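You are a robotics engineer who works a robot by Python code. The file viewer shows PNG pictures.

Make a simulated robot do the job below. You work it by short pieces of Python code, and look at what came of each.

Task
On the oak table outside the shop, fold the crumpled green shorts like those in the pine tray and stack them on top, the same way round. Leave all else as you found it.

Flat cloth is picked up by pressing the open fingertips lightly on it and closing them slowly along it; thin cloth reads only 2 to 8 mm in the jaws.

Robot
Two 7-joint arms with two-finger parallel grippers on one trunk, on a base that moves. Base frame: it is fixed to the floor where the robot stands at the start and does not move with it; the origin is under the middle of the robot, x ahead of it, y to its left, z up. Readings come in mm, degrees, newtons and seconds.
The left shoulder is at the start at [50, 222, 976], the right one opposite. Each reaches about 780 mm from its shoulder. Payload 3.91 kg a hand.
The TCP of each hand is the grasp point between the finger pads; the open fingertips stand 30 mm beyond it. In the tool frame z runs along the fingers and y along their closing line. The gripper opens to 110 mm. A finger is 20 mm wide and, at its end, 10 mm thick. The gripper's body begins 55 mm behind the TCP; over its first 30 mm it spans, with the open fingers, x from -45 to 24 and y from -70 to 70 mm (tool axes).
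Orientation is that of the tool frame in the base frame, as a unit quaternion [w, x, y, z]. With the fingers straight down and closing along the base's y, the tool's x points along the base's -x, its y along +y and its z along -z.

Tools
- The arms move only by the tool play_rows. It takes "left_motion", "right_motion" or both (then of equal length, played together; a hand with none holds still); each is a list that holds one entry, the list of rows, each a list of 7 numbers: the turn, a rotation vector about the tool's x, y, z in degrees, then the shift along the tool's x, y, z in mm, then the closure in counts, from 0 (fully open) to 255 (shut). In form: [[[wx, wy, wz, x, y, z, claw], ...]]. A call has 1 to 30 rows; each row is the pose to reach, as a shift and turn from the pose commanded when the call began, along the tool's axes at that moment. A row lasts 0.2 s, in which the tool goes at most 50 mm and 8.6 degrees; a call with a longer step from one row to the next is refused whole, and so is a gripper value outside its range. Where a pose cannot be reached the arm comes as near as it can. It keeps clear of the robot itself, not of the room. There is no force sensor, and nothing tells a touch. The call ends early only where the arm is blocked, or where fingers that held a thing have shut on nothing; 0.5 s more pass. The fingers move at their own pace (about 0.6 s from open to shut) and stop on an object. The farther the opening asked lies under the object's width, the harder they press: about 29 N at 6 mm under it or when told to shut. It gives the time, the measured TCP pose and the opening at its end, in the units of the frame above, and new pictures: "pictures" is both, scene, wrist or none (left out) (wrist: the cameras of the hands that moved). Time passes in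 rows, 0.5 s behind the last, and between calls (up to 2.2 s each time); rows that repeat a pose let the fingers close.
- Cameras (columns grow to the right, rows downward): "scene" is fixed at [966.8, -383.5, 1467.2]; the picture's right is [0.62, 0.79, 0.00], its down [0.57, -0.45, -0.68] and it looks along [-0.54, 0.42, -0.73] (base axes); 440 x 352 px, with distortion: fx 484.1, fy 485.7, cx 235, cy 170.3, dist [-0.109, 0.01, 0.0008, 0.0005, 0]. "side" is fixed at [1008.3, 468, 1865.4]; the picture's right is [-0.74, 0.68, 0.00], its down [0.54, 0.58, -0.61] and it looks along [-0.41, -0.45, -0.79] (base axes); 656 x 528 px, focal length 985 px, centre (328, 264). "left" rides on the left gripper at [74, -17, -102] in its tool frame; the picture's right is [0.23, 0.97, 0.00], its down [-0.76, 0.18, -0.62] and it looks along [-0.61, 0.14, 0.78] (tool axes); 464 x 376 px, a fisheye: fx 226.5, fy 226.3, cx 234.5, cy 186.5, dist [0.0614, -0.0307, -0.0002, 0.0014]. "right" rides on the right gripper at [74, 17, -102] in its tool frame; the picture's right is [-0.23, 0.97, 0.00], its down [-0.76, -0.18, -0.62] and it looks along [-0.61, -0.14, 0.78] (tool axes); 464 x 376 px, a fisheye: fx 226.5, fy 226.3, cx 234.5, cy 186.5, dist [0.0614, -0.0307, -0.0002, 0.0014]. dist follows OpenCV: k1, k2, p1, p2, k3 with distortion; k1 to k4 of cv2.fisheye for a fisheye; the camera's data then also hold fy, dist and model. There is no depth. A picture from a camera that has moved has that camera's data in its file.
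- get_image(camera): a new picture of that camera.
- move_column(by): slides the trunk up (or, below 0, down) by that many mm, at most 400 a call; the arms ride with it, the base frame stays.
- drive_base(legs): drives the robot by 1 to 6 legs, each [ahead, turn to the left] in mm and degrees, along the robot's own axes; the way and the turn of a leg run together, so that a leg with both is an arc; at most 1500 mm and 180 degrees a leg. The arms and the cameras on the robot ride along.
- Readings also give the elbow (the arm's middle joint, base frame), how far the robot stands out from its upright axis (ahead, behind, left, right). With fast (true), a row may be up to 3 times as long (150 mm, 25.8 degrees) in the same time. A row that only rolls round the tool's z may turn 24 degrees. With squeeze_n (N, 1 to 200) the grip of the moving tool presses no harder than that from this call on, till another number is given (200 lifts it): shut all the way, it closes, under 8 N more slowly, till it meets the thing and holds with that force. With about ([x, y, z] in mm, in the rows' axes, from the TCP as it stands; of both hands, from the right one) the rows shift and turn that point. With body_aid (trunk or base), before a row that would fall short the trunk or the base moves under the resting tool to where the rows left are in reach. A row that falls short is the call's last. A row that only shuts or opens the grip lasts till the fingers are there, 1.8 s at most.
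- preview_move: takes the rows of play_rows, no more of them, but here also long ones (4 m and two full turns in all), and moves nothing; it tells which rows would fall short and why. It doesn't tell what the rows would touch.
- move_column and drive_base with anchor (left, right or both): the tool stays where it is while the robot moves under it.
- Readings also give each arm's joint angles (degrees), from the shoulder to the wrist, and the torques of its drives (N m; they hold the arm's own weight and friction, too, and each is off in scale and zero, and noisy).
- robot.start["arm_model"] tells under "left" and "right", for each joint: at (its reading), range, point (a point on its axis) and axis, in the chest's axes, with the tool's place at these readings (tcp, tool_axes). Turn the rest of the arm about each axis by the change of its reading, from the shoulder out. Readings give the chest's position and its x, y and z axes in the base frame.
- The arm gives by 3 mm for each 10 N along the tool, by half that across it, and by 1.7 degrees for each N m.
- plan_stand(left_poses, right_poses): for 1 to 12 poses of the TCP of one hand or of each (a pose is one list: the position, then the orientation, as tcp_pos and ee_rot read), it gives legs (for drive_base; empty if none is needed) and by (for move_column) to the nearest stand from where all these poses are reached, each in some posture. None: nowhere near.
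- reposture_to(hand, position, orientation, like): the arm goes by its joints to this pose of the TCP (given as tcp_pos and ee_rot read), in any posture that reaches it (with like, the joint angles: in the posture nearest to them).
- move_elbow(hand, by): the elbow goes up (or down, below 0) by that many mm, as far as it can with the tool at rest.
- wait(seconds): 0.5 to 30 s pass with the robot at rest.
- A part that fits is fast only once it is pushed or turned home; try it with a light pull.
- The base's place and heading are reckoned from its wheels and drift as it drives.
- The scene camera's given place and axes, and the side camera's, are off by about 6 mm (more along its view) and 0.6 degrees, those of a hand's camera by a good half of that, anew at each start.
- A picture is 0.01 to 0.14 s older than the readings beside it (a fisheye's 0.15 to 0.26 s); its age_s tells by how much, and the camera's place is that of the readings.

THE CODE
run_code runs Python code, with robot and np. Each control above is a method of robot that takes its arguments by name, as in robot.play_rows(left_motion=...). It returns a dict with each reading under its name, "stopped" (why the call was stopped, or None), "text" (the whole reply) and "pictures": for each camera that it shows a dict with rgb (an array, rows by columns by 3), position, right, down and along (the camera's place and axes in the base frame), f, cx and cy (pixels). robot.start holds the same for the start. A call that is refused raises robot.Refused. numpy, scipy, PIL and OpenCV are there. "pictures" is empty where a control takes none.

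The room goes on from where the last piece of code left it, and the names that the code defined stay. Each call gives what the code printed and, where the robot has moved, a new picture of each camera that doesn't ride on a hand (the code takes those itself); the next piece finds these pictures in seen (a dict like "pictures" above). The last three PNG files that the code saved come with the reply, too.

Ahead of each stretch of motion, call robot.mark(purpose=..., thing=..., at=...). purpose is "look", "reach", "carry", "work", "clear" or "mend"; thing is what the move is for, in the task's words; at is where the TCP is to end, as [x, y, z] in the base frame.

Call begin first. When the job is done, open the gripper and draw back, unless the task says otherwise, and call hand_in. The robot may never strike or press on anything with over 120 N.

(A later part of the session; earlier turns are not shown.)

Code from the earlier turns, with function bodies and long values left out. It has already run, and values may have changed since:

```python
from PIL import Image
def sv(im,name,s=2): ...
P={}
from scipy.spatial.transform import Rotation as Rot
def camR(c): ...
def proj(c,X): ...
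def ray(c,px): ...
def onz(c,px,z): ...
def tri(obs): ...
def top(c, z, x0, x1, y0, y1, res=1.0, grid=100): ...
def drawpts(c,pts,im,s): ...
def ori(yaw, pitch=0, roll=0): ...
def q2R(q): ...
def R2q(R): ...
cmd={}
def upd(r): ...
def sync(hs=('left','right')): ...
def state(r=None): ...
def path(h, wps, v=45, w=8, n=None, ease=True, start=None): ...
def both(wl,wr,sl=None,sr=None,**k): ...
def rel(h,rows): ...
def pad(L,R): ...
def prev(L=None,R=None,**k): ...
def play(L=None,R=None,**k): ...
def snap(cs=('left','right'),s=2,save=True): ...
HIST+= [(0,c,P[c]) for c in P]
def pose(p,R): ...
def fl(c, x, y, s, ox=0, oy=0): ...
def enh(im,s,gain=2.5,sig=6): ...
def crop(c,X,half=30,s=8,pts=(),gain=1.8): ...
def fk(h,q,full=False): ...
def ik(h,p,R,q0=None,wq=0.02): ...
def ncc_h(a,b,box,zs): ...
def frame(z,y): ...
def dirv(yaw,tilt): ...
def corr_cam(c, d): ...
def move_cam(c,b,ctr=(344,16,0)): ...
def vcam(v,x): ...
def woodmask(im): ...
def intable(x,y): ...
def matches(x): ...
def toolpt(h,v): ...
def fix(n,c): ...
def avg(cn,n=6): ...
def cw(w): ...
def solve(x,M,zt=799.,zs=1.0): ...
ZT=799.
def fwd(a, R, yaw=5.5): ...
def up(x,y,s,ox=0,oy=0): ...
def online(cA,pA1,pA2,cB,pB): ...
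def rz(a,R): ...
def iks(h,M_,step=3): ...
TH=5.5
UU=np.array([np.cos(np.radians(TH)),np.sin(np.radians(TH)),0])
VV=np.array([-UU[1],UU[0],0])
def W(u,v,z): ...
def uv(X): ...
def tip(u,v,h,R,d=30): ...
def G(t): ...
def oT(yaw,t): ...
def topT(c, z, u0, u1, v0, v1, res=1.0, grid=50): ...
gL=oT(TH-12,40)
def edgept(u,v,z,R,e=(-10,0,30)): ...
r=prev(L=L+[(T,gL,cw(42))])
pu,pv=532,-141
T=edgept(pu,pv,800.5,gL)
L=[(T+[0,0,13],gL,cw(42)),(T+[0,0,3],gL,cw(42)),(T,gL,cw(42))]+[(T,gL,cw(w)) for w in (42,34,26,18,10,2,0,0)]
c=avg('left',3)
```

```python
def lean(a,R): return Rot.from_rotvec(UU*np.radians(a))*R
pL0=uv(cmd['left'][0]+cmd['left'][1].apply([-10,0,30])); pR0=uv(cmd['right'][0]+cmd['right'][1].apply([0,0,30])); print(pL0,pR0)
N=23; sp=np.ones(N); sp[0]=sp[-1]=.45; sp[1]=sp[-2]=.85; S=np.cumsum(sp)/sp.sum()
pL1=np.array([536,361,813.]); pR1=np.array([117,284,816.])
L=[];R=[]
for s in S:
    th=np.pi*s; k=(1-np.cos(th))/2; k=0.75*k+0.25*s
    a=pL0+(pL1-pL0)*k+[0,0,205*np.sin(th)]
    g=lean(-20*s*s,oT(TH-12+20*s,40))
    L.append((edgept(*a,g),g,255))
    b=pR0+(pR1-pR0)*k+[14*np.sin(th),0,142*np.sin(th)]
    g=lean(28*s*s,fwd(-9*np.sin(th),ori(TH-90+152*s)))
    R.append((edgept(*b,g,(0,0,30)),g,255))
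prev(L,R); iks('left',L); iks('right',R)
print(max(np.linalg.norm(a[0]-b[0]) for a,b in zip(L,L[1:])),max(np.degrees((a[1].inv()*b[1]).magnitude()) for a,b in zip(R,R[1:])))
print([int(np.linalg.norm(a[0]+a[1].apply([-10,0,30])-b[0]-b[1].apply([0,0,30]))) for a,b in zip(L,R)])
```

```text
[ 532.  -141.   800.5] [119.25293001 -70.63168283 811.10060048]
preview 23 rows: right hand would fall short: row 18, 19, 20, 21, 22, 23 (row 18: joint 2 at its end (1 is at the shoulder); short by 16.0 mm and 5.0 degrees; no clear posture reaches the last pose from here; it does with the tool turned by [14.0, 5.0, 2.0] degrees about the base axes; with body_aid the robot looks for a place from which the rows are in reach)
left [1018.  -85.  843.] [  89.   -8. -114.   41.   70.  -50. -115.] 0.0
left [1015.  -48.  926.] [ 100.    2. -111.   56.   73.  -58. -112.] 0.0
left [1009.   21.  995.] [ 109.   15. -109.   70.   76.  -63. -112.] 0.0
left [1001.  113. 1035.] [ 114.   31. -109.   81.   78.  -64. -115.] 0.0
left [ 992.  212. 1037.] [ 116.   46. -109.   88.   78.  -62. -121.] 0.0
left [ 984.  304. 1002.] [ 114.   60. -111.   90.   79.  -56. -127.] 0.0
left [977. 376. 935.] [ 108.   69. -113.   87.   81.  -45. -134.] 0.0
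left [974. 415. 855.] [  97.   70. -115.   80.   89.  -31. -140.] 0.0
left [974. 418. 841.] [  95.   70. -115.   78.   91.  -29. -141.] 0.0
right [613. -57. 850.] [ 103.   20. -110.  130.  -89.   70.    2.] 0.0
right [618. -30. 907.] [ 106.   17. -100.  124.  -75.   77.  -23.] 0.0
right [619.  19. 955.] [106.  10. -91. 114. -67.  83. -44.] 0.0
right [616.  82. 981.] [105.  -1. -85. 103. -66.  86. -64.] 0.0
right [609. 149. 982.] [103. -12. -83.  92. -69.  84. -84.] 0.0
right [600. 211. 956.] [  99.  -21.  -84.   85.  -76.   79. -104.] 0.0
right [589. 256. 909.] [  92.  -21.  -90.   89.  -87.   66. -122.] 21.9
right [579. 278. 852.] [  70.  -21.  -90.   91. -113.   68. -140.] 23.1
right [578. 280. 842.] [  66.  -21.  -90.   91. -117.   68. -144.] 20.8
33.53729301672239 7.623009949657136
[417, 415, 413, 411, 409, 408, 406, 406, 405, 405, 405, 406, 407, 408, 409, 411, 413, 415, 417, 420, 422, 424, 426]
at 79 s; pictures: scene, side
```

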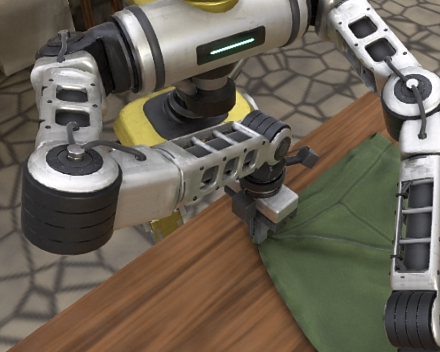

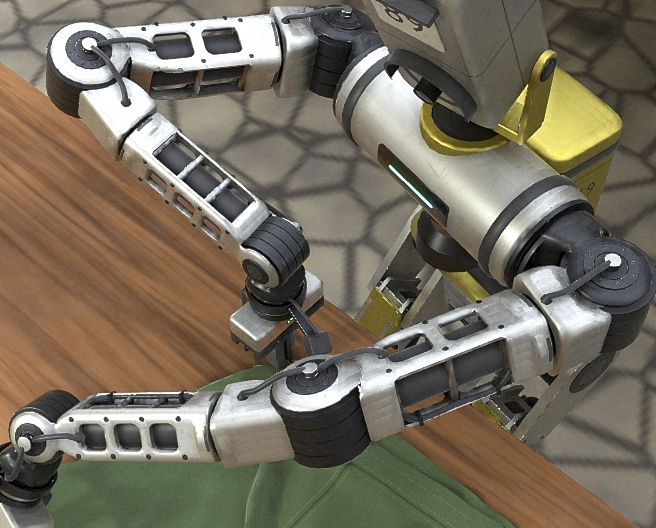

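```python
def lowest(T,g,h='right'):
    sy=17 if h=='right' else -17
    cam=(T+g.apply([74,sy,-102]))[2]-ZT
    body=min((T+g.apply([x,y,z]))[2] for x in(-45,24) for y in(-70,70) for z in(-55,-85))-ZT
    return round(cam),round(body)
q0=[92,-18,-90,89,-87,66,-122]
for yaw in (110,130,152):
  for ln,fw in ((35,-10),(42,0),(42,-10),(35,-20),(48,-5),(28,-25)):
    g=lean(ln,fwd(fw,ori(TH-90+yaw))); T=edgept(*pR1,g,(0,0,30))
    q,e=ik('right',T,g,q0); print(yaw,ln,fw,q.round(),round(e,1),lowest(T,g))
```

```text
110 35 -10 [  67.  -21.  -90.   83. -101.   60. -115.] 1.9 (129, 43)
110 42 0 [  71.  -17.  -97.   94. -117.   49.  -96.] 0.0 (109, 31)
110 42 -10 [  73.  -18.  -97.   87.  -95.   45. -115.] 0.0 (117, 30)
110 35 -20 [  68.  -21.  -90.   76.  -85.   61. -128.] 9.5 (134, 35)
110 48 -5 [  68.  -14.  -97.   93. -110.   41. -107.] 0.0 (102, 19)
110 28 -25 [  70.  -21.  -90.   75.  -80.   66. -128.] 32.0 (146, 37)
130 35 -10 [  67.  -21.  -90.   83. -101.   60. -134.] 1.9 (113, 42)
130 42 0 [  75.  -18. -100.   94. -115.   45. -114.] 0.0 (92, 34)
130 42 -10 [  74.  -18.  -98.   87.  -94.   45. -135.] 0.0 (99, 30)
130 35 -20 [  68.  -21.  -90.   76.  -85.   61. -148.] 9.5 (118, 35)
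130 48 -5 [  72.  -14.  -99.   93. -108.   38. -125.] 0.0 (83, 21)
130 28 -25 [  70.  -21.  -90.   75.  -80.   66. -148.] 32.0 (132, 43)
152 35 -10 [  67.  -21.  -90.   83. -101.   60. -156.] 1.9 (98, 47)
152 42 0 [  80.  -19. -103.   94. -113.   41. -133.] 0.0 (77, 44)
152 42 -10 [  74.  -18.  -98.   87.  -94.   44. -157.] 0.0 (82, 37)
152 35 -20 [  68.  -21.  -90.   76.  -85.   61. -170.] 9.5 (100, 37)
152 48 -5 [  75.  -15. -102.   93. -106.   35. -145.] 0.0 (65, 31)
152 28 -25 [  70.  -21.  -90.   75.  -81.   66. -170.] 32.0 (114, 41)
at 79 s; pictures: none, as the robot has not moved
```

```python
pR1=np.array([117,284,819.]); pL1=np.array([535,360,816.])
L=[];R=[]
for s in S:
    th=np.pi*s; k=(1-np.cos(th))/2; k=0.75*k+0.25*s
    a=pL0+(pL1-pL0)*k+[0,0,205*np.sin(th)]
    g=lean(-20*s*s,oT(TH-12+20*s,40))
    L.append((edgept(*a,g),g,255))
    b=pR0+(pR1-pR0)*k+[14*np.sin(th),0,142*np.sin(th)]
    g=lean(45*k**1.4,fwd(-9*np.sin(th)-5*s,ori(TH-90+135*s)))
    R.append((edgept(*b,g,(0,0,30)),g,255))
r=prev(L,R); print(max(np.degrees((a[1].inv()*b[1]).magnitude()) for a,b in zip(R,R[1:])))
if 'every row is in reach' in r['text']:
    robot.mark(purpose='work',thing='green shorts: fold one leg onto the other',at=L[-1][0].round().tolist())
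    play(L,R)
    for c in ('left','right'): avg(c,2)
    sv(P['left']['rgb'],'a.png',2); sv(P['right']['rgb'][::-1,::-1],'b.png',2)
```

```text
preview 23 rows: every row is in reach
7.6551393912100005
["left joints allow a turn about the tool's z of: [30.0, -310.0]", "right joints allow a turn about the tool's z of: [250.0, -50.0]"]
t 83.8 stopped None base [352.9, 13.0, -6.8] chest [354.6, 14.9, 1077.4]
  left [973.3 416.7 845.2] err [ 0.5 -0.3  1. ] 0.3 w 2.7 q [94.5, 70.2, -113.7, 79.3, 88.9, -30.1, -140.4] elb [580.0, 488.0, 1079.0]
  right [581.7 273.4 841.4] err [0.8 0.3 1.3] 0.3 w 3.9 q [75.8, -16.3, -100.0, 92.2, -104.9, 39.2, -128.5] elb [659.0, -142.0, 1005.0]
at 84 s; pictures: scene, side, a.png, b.png
```

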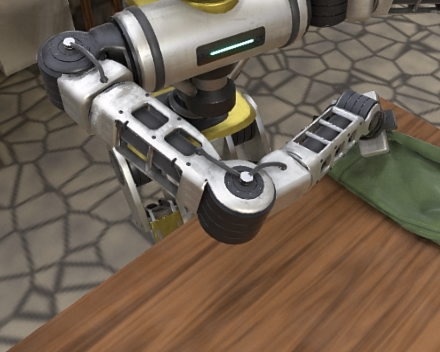

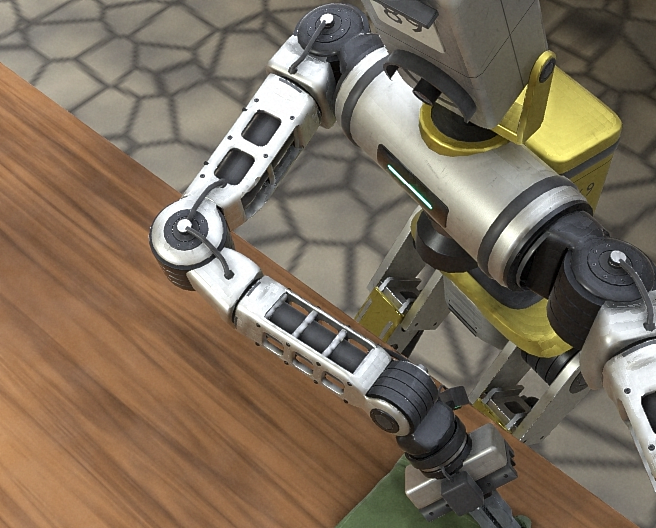

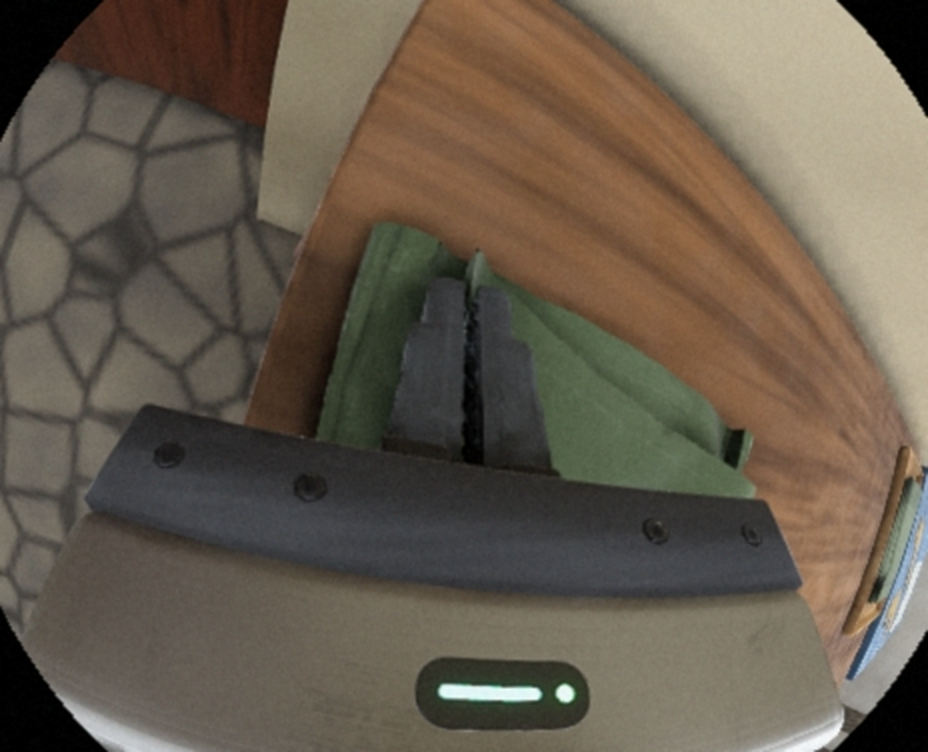

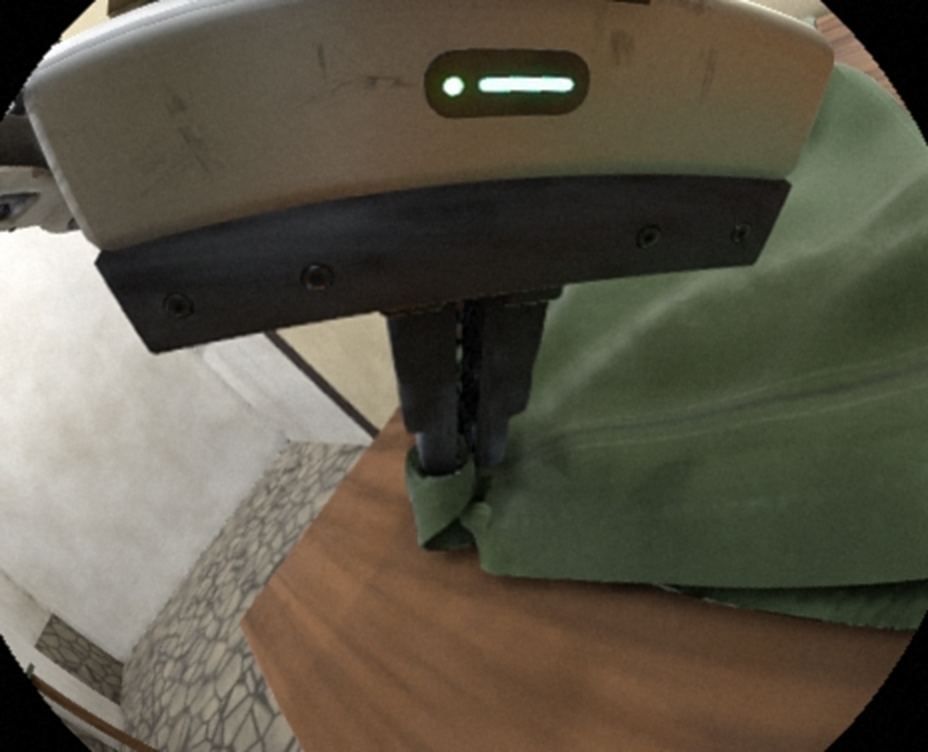

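```python
for c in ('left','right','side','scene'): avg(c,4)
Image.fromarray(topT(P['left'],ZT+12,420,620,60,440,res=.3,grid=20)).save('a.png')
Image.fromarray(np.hstack([topT(P['right'],ZT+12,20,260,100,380,res=.4,grid=20),topT(P['side'],ZT+12,20,260,60,340,res=.4,grid=20)])).save('b.png')
Image.fromarray(np.hstack([crop(P['right'],W(110,285,812),half=55,s=6),crop(P['side'],W(110,285,812),half=55,s=6)])).save('c.png')
```

```text
at 84 s; pictures: a.png, b.png, c.png
```

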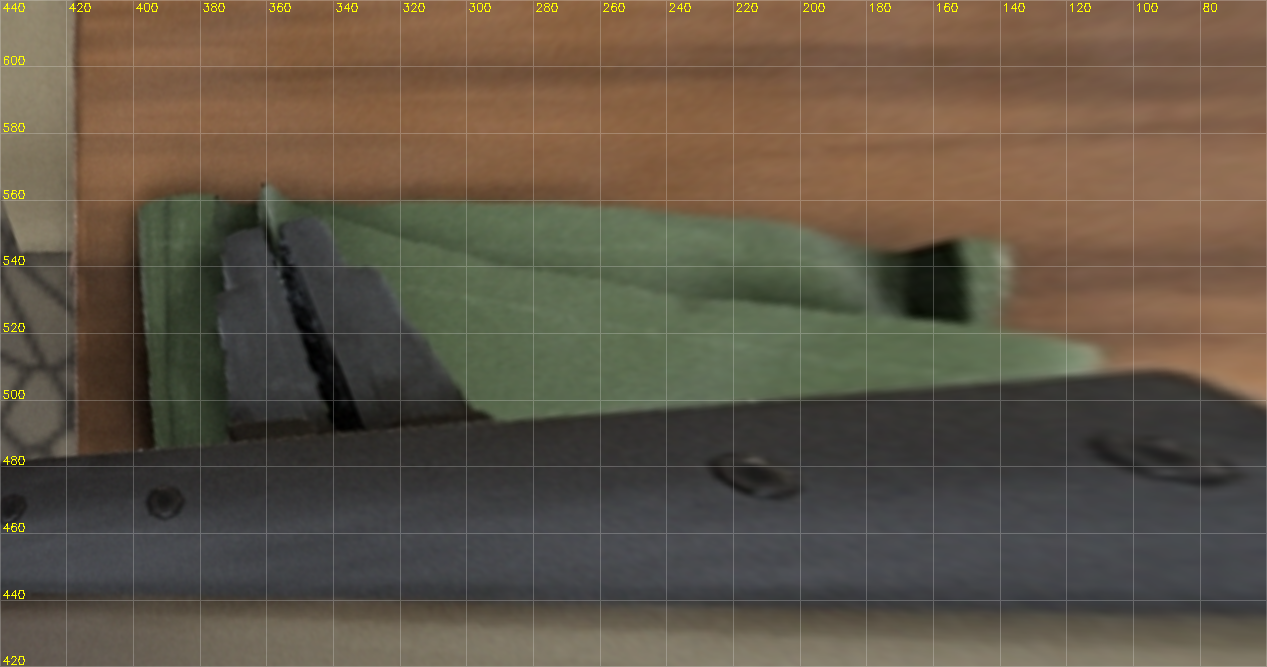

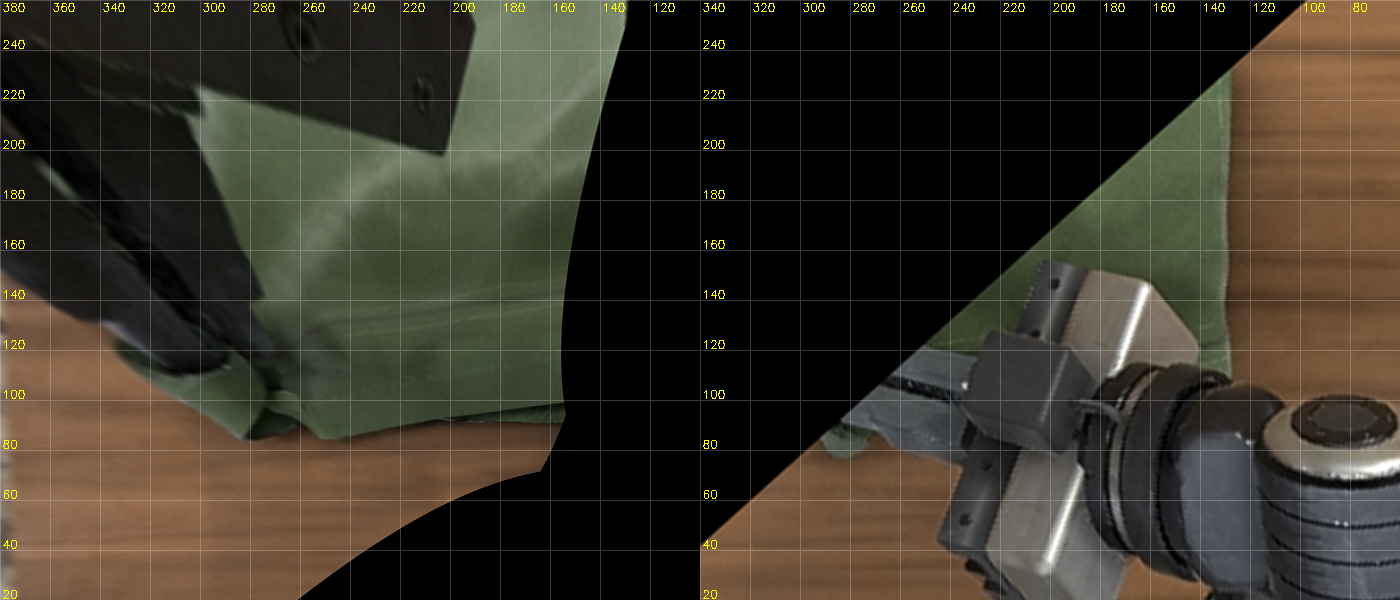

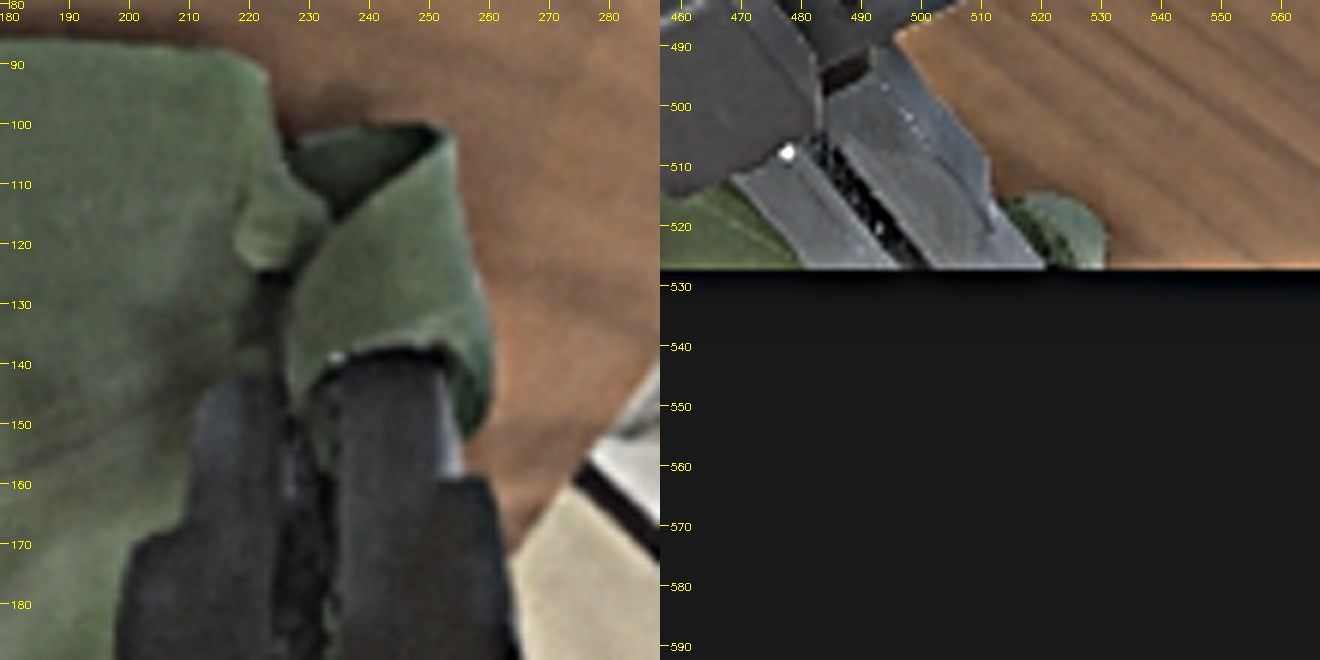

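```python
Image.fromarray(enh(P['scene']['rgb'][100:260,300:440],7,gain=1.8)).save('a.png')
Image.fromarray(enh(P['side']['rgb'][420:528,320:560],5,gain=1.8)).save('b.png')
Image.fromarray(topT(P['scene'],ZT+12,40,420,40,420,res=.5,grid=20)).save('c.png')
```

```text
at 84 s; pictures: a.png, b.png, c.png
```

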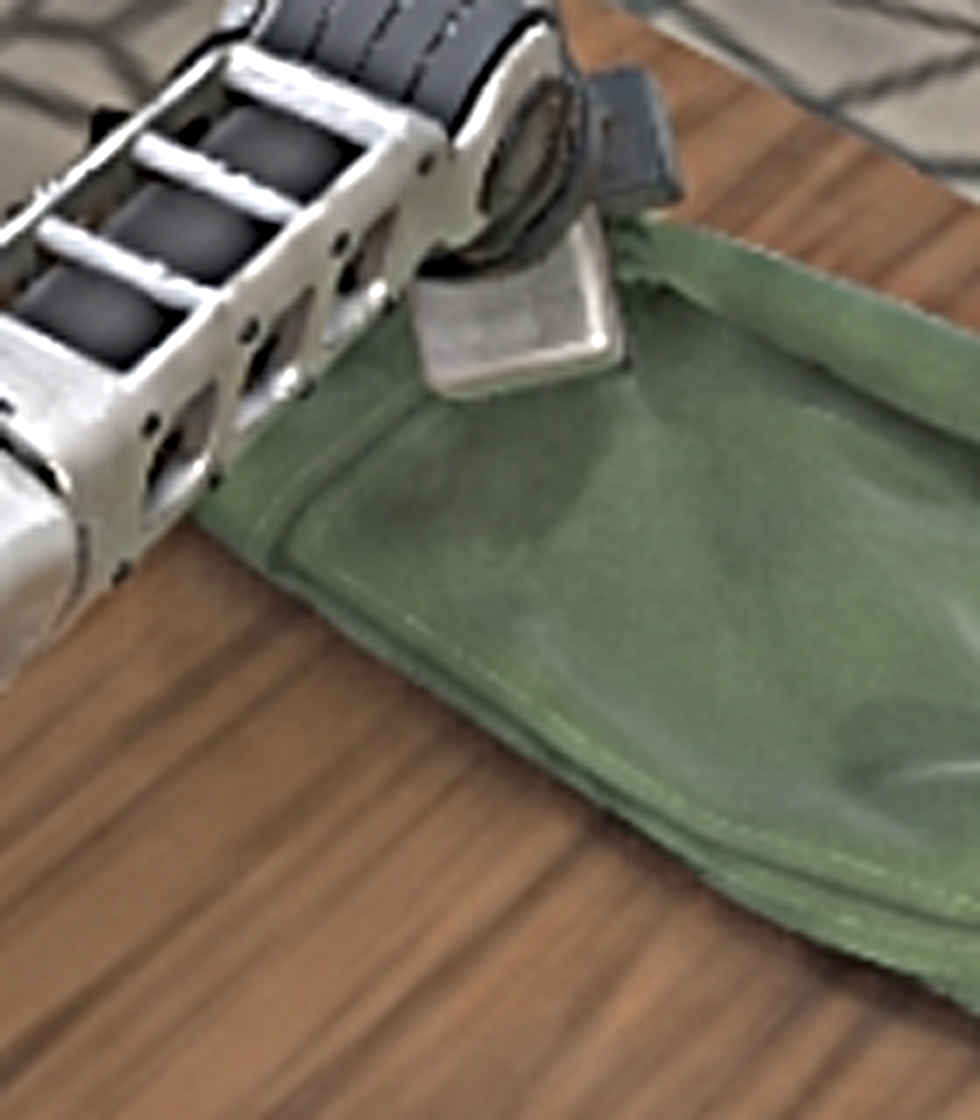

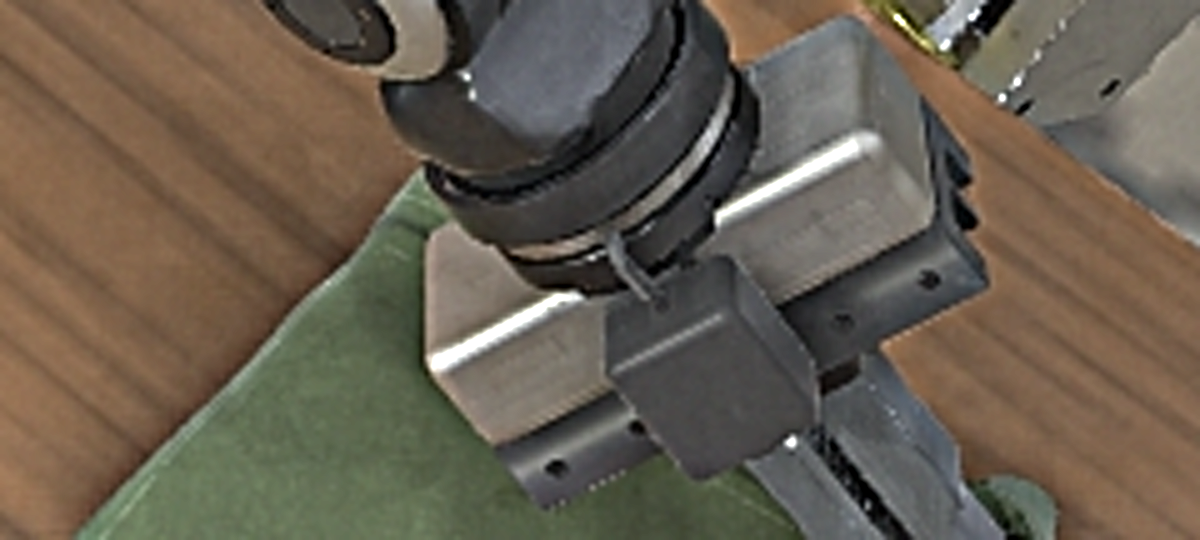

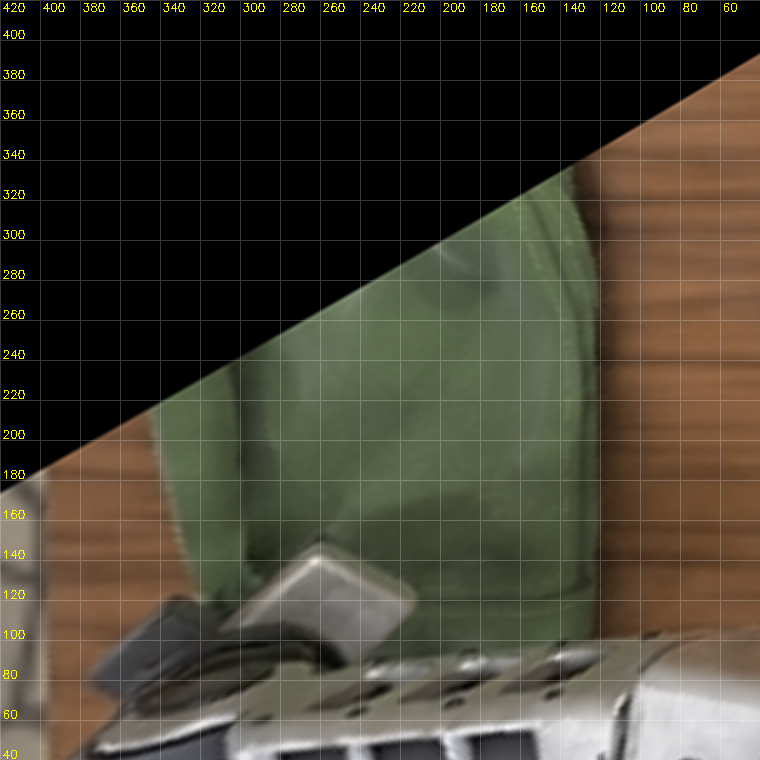

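```python
pl,gl=cmd['left']; pr,gr=cmd['right']
robot.mark(purpose='clear',thing='green shorts folded leg on leg',at=W(440,290,1100).round().tolist())
sl=(pl+[0,0,2],gl,cw(30)); sr=(pr+[0,0,3],gr,cw(28))
wl=[(pl+VV*26+[0,0,22],gl,cw(34)),(pl+VV*22-UU*15+[0,0,90],gl,cw(50)),(W(440,290,1100),oT(TH-3,14),cw(56))]
wr=[(pr-gr.apply([0,0,40])+[0,0,8],gr,cw(30)),(W(170,150,960),lean(25,ori(TH+25,0)),cw(50)),(W(300,30,1010),ori(TH+12,10),cw(56))]
L,R=both(wl,wr,sl=sl,sr=sr,v=36)
L=[(pl,gl,cw(18)),sl]+L; R=[(pr,gr,cw(18)),sr]+R
r=prev(L,R)
if 'every row is in reach' in r['text']:
    play(L,R)
    for c in ('left','right','scene'): avg(c,4)
    sv(P['left']['rgb'],'a.png',2.5)
    Image.fromarray(np.hstack([topT(P[c],ZT+14,40,620,60,440,res=.7) for c in ('left','right','scene')])).save('b.png')
```

```text
preview 13 rows: every row is in reach
["left joints allow a turn about the tool's z of: [20.0, -320.0]", "right joints allow a turn about the tool's z of: [330.0, -50.0]"]
t 87.3 stopped None base [352.9, 13.0, -6.8] chest [354.7, 15.3, 1077.0]
  left [ 897.8  330.7 1100.5] err [ 0.6 -0.1  0.5] 0.4 w 55.8 q [127.6, 55.5, -106.3, 78.3, 100.1, -96.8, -149.4] elb [607.0, 445.0, 1185.0]
  right [ 783.    58.7 1008. ] err [ 0.3  0.1 -2. ] 0.3 w 55.4 q [108.2, 0.0, -88.9, 81.4, -80.5, 88.2, -122.3] elb [661.0, -225.0, 1170.0]
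at 87 s; pictures: scene, side, a.png, b.png
```

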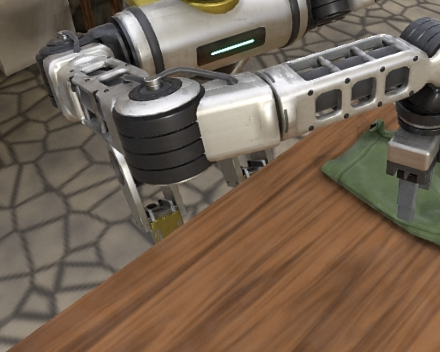

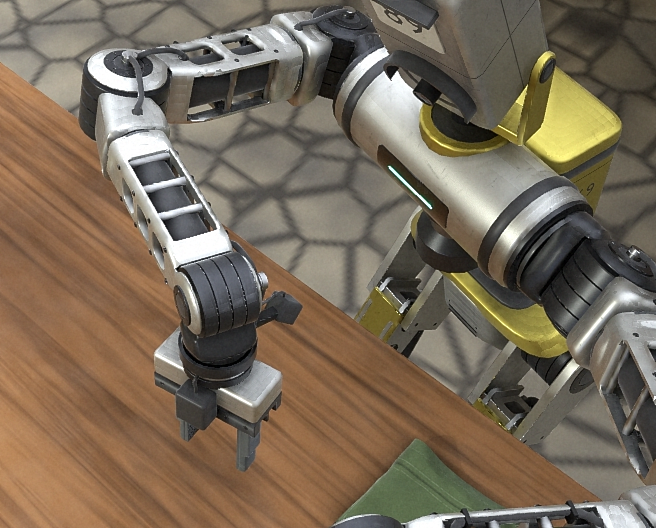

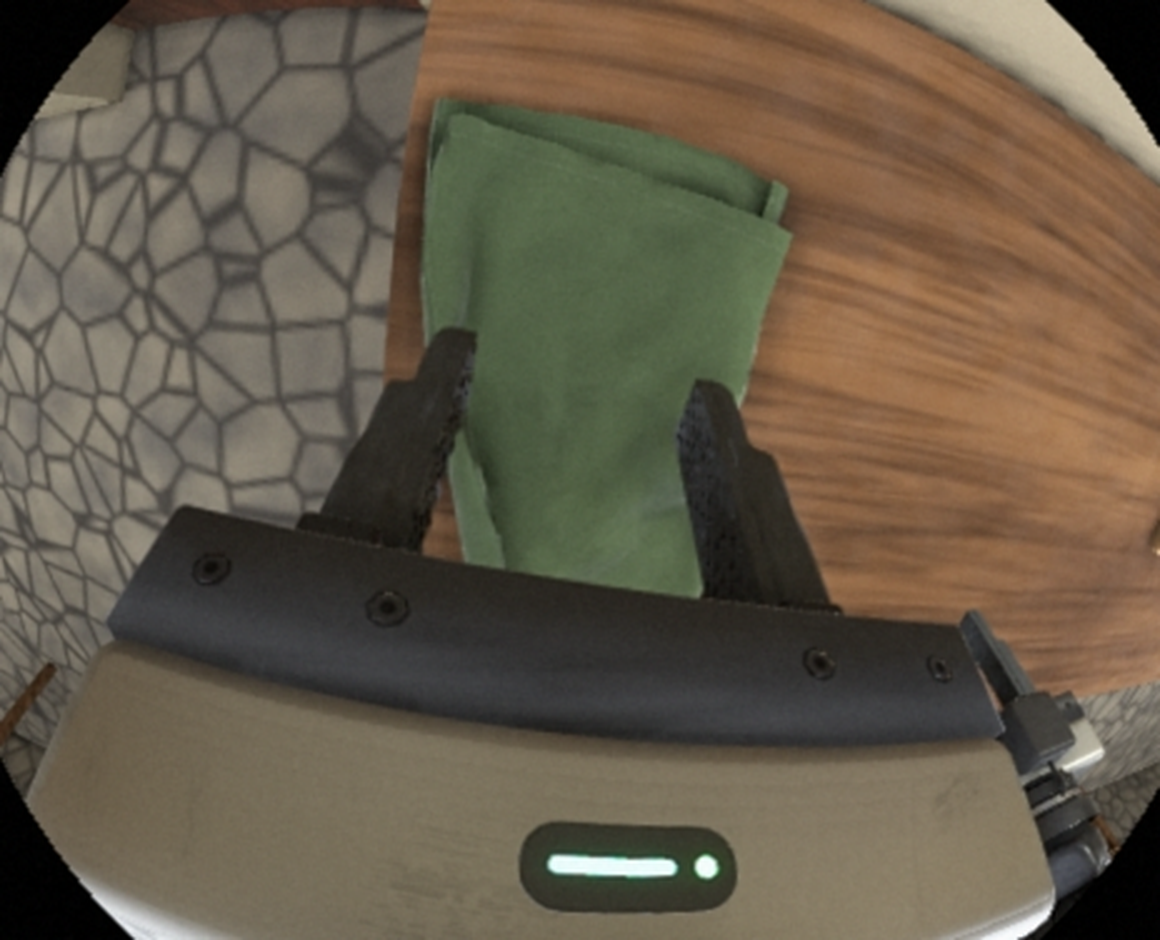

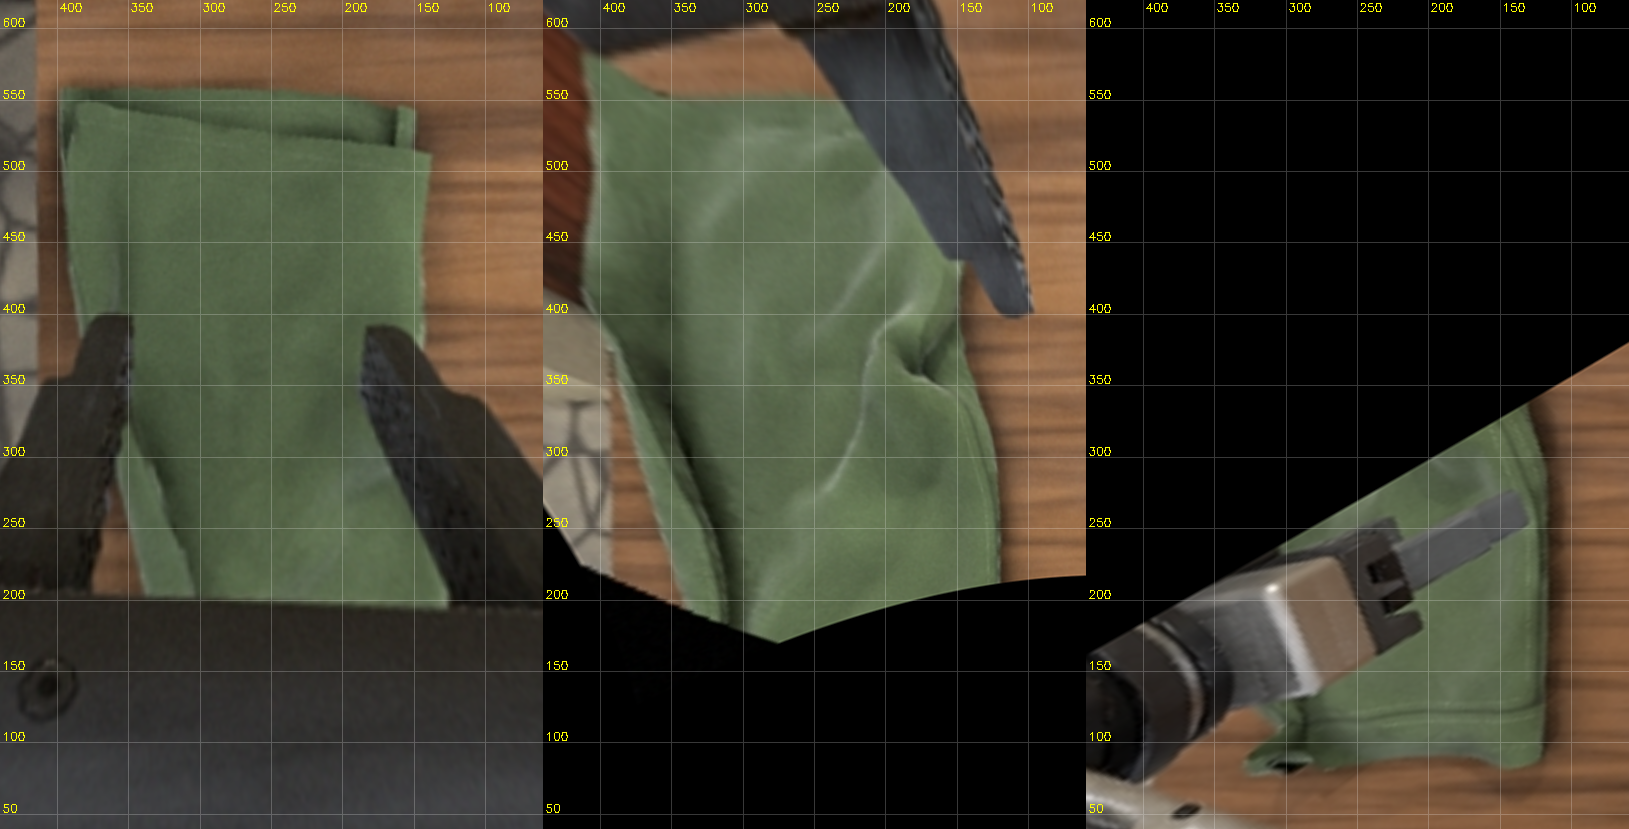

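```python
P['half1']=P['left']
robot.mark(purpose='mend',thing='upper half of the green shorts, folded askew',at=W(110,290,830).round().tolist())
gR=lean(45,fwd(-6,ori(TH-90))); gL=oT(TH+4,28)
wr=[(W(125,245,905),gR,cw(50))]; wl=[(W(505,365,930),gL,cw(50))]
L,R=both(wl,wr)
r=prev(L,R); iks('right',R)
if 'every row is in reach' in r['text']:
    play(L,R)
    for c in ('left','right','scene','side'): avg(c,4)
    sv(P['left']['rgb'][:260],'a.png',2.5); sv(P['right']['rgb'][:260],'b.png',2.5)
    Image.fromarray(np.hstack([topT(P['left'],ZT+14,400,620,240,440,res=.3,grid=20),topT(P['right'],ZT+14,40,260,200,400,res=.3,grid=20)])).save('c.png')
```

```text
preview 15 rows: every row is in reach
right [ 776.   66. 1006.] [ 108.   -1.  -89.   81.  -79.   88. -118.] 0.0
right [734. 108. 984.] [104.  -5. -88.  80. -72.  85. -95.] 0.0
right [692. 150. 961.] [100.  -7. -88.  83. -69.  76. -71.] 0.0
right [651. 192. 939.] [ 95.  -8. -90.  88. -70.  62. -46.] 0.0
right [609. 235. 916.] [ 93. -11. -95.  95. -78.  44. -15.] 0.0
right [588. 256. 905.] [ 93. -14. -99.  98. -89.  34.   6.] 0.0
["left joints allow a turn about the tool's z of: [20.0, -320.0]", "right joints allow a turn about the tool's z of: [200.0, -170.0]"]
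t 90.8 stopped None base [352.9, 13.0, -6.8] chest [354.7, 15.2, 1077.9]
  left [955.2 411.5 930.1] err [ 0.5 -0.2  0.1] 0.2 w 49.9 q [109.5, 66.5, -113.2, 82.2, 82.7, -62.1, -145.3] elb [591.0, 479.0, 1116.0]
  right [587.8 255.8 903. ] err [-0.1 -0.1 -2. ] 0.4 w 49.5 q [94.1, -14.2, -100.3, 97.5, -88.0, 33.1, 6.9] elb [670.0, -153.0, 1095.0]
at 91 s; pictures: scene, side, a.png, b.png, c.png
```

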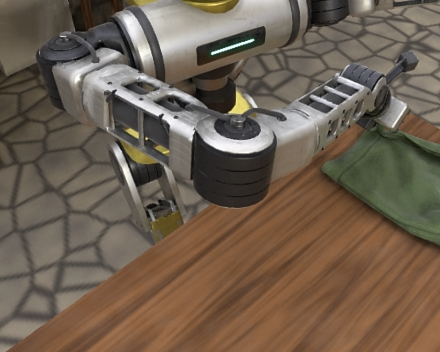

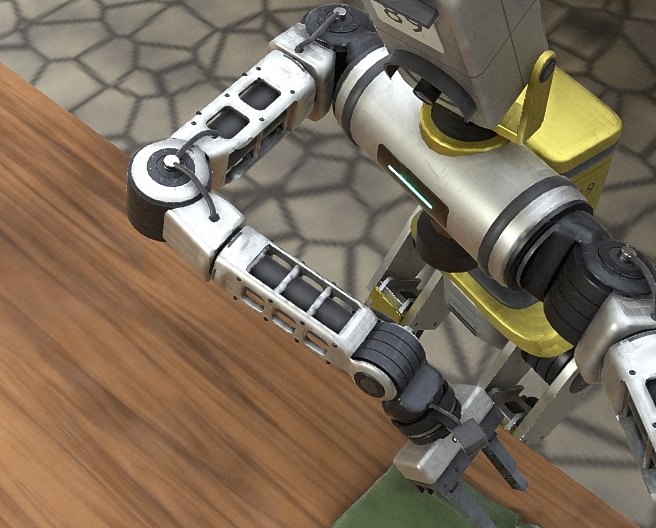

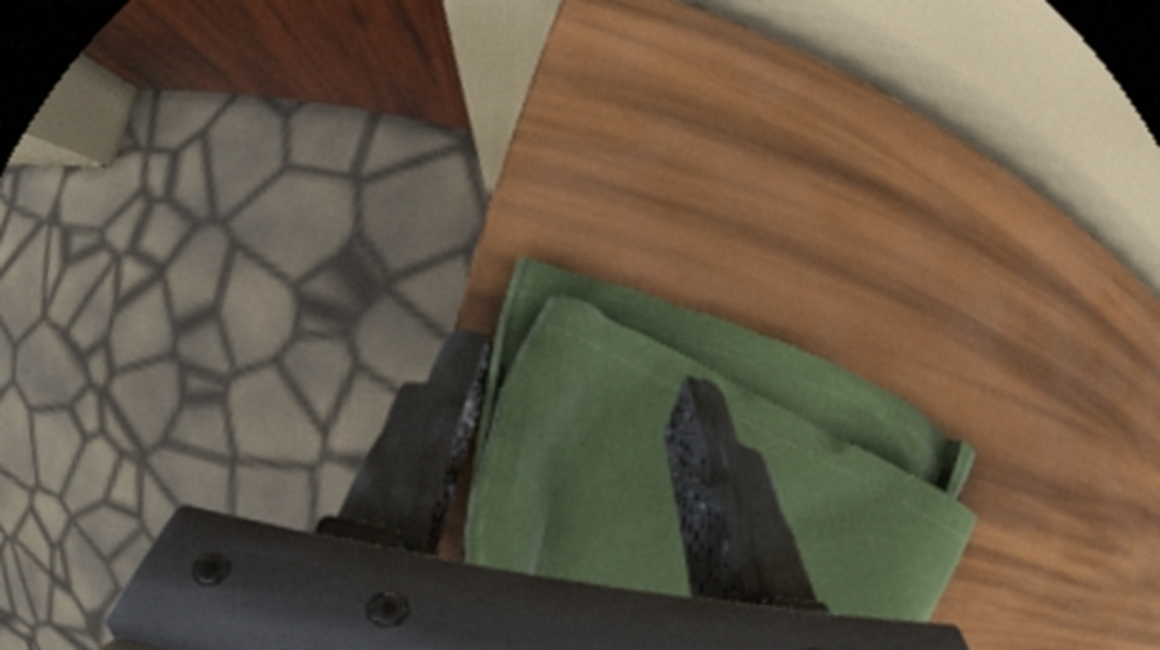

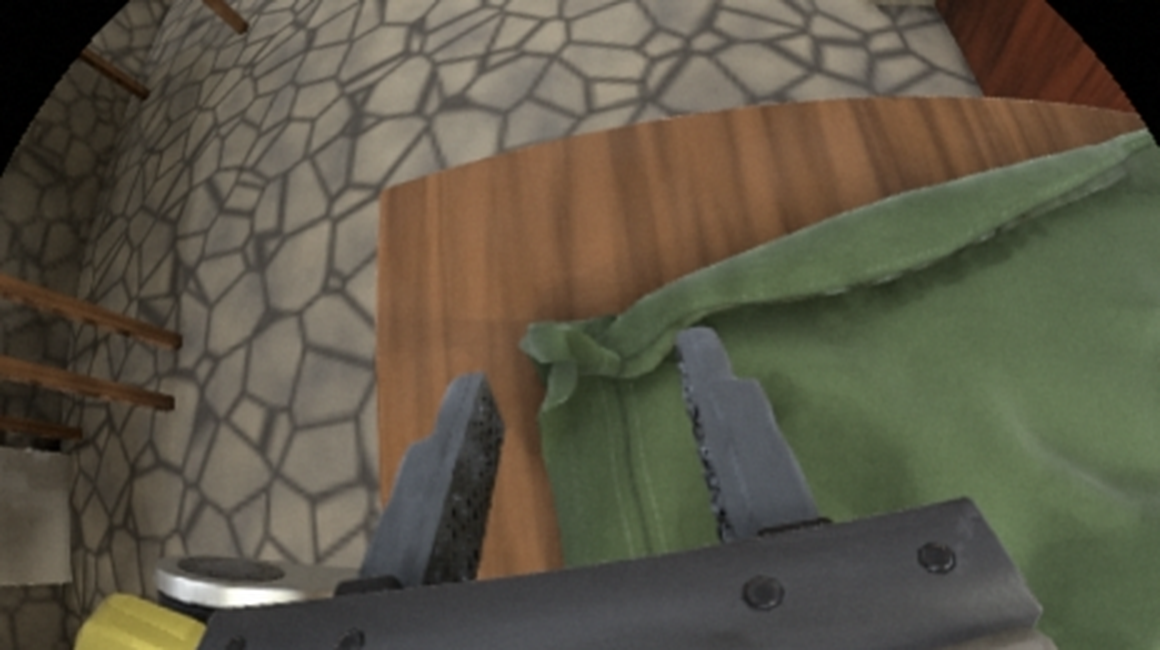

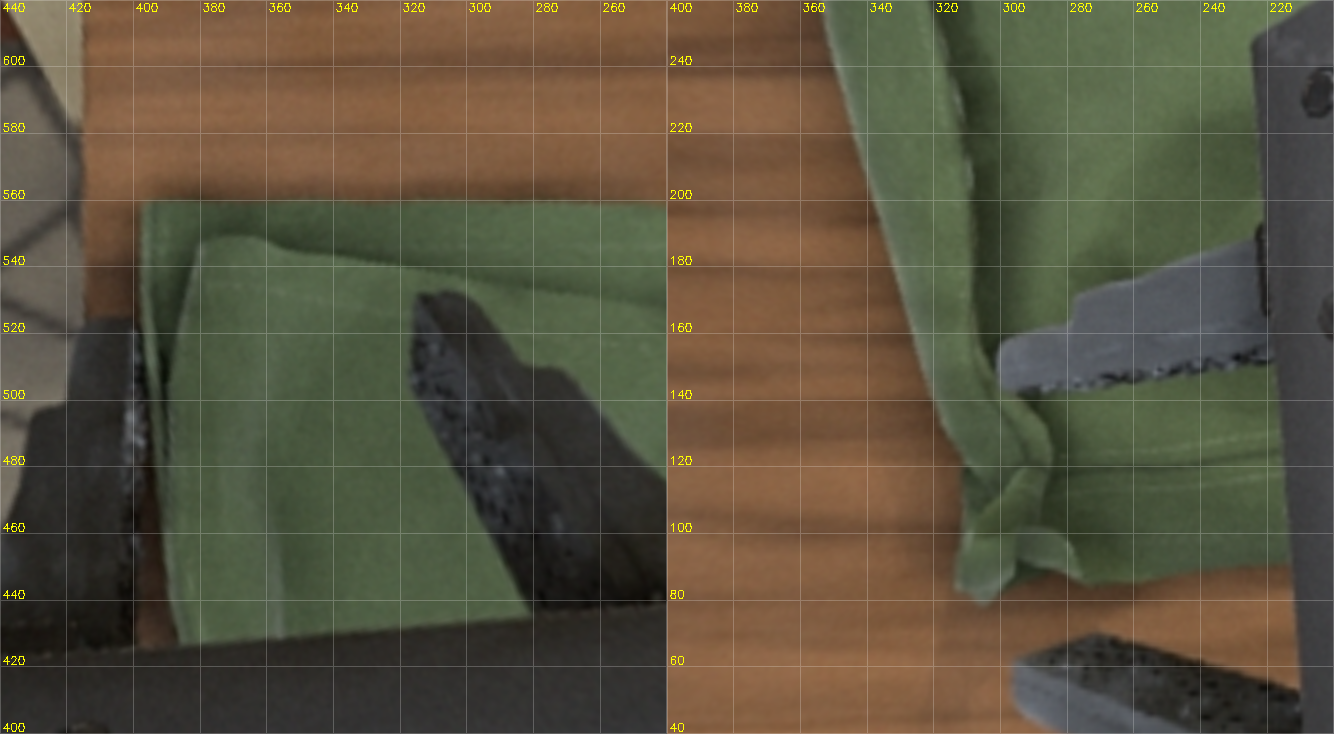

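```python
c=avg('right',12); sc=avg('scene',8)
Image.fromarray(np.hstack([crop(c,W(110,298,820),half=42,s=9,gain=2),crop(sc,W(110,298,820),half=27,s=14,gain=2)])).save('a.png')
old=[h[2] for h in HIST if h[1]=='scene' and abs(h[0]-87.3)<.1][-1]
Image.fromarray(np.hstack([crop(old,W(110,298,820),half=27,s=14,gain=2),crop(P['side'],W(130,260,815),half=54,s=7,gain=2)])).save('b.png')
ro=[h[2] for h in HIST if h[1]=='right' and abs(h[0]-87.3)<.1][-1]
Image.fromarray(np.hstack([crop(k,W(545,380,825),half=40,s=6,gain=2) for k in (P['left'],P['half1'],ro)])).save('c.png')
```

```text
at 91 s; pictures: a.png, b.png, c.png
```

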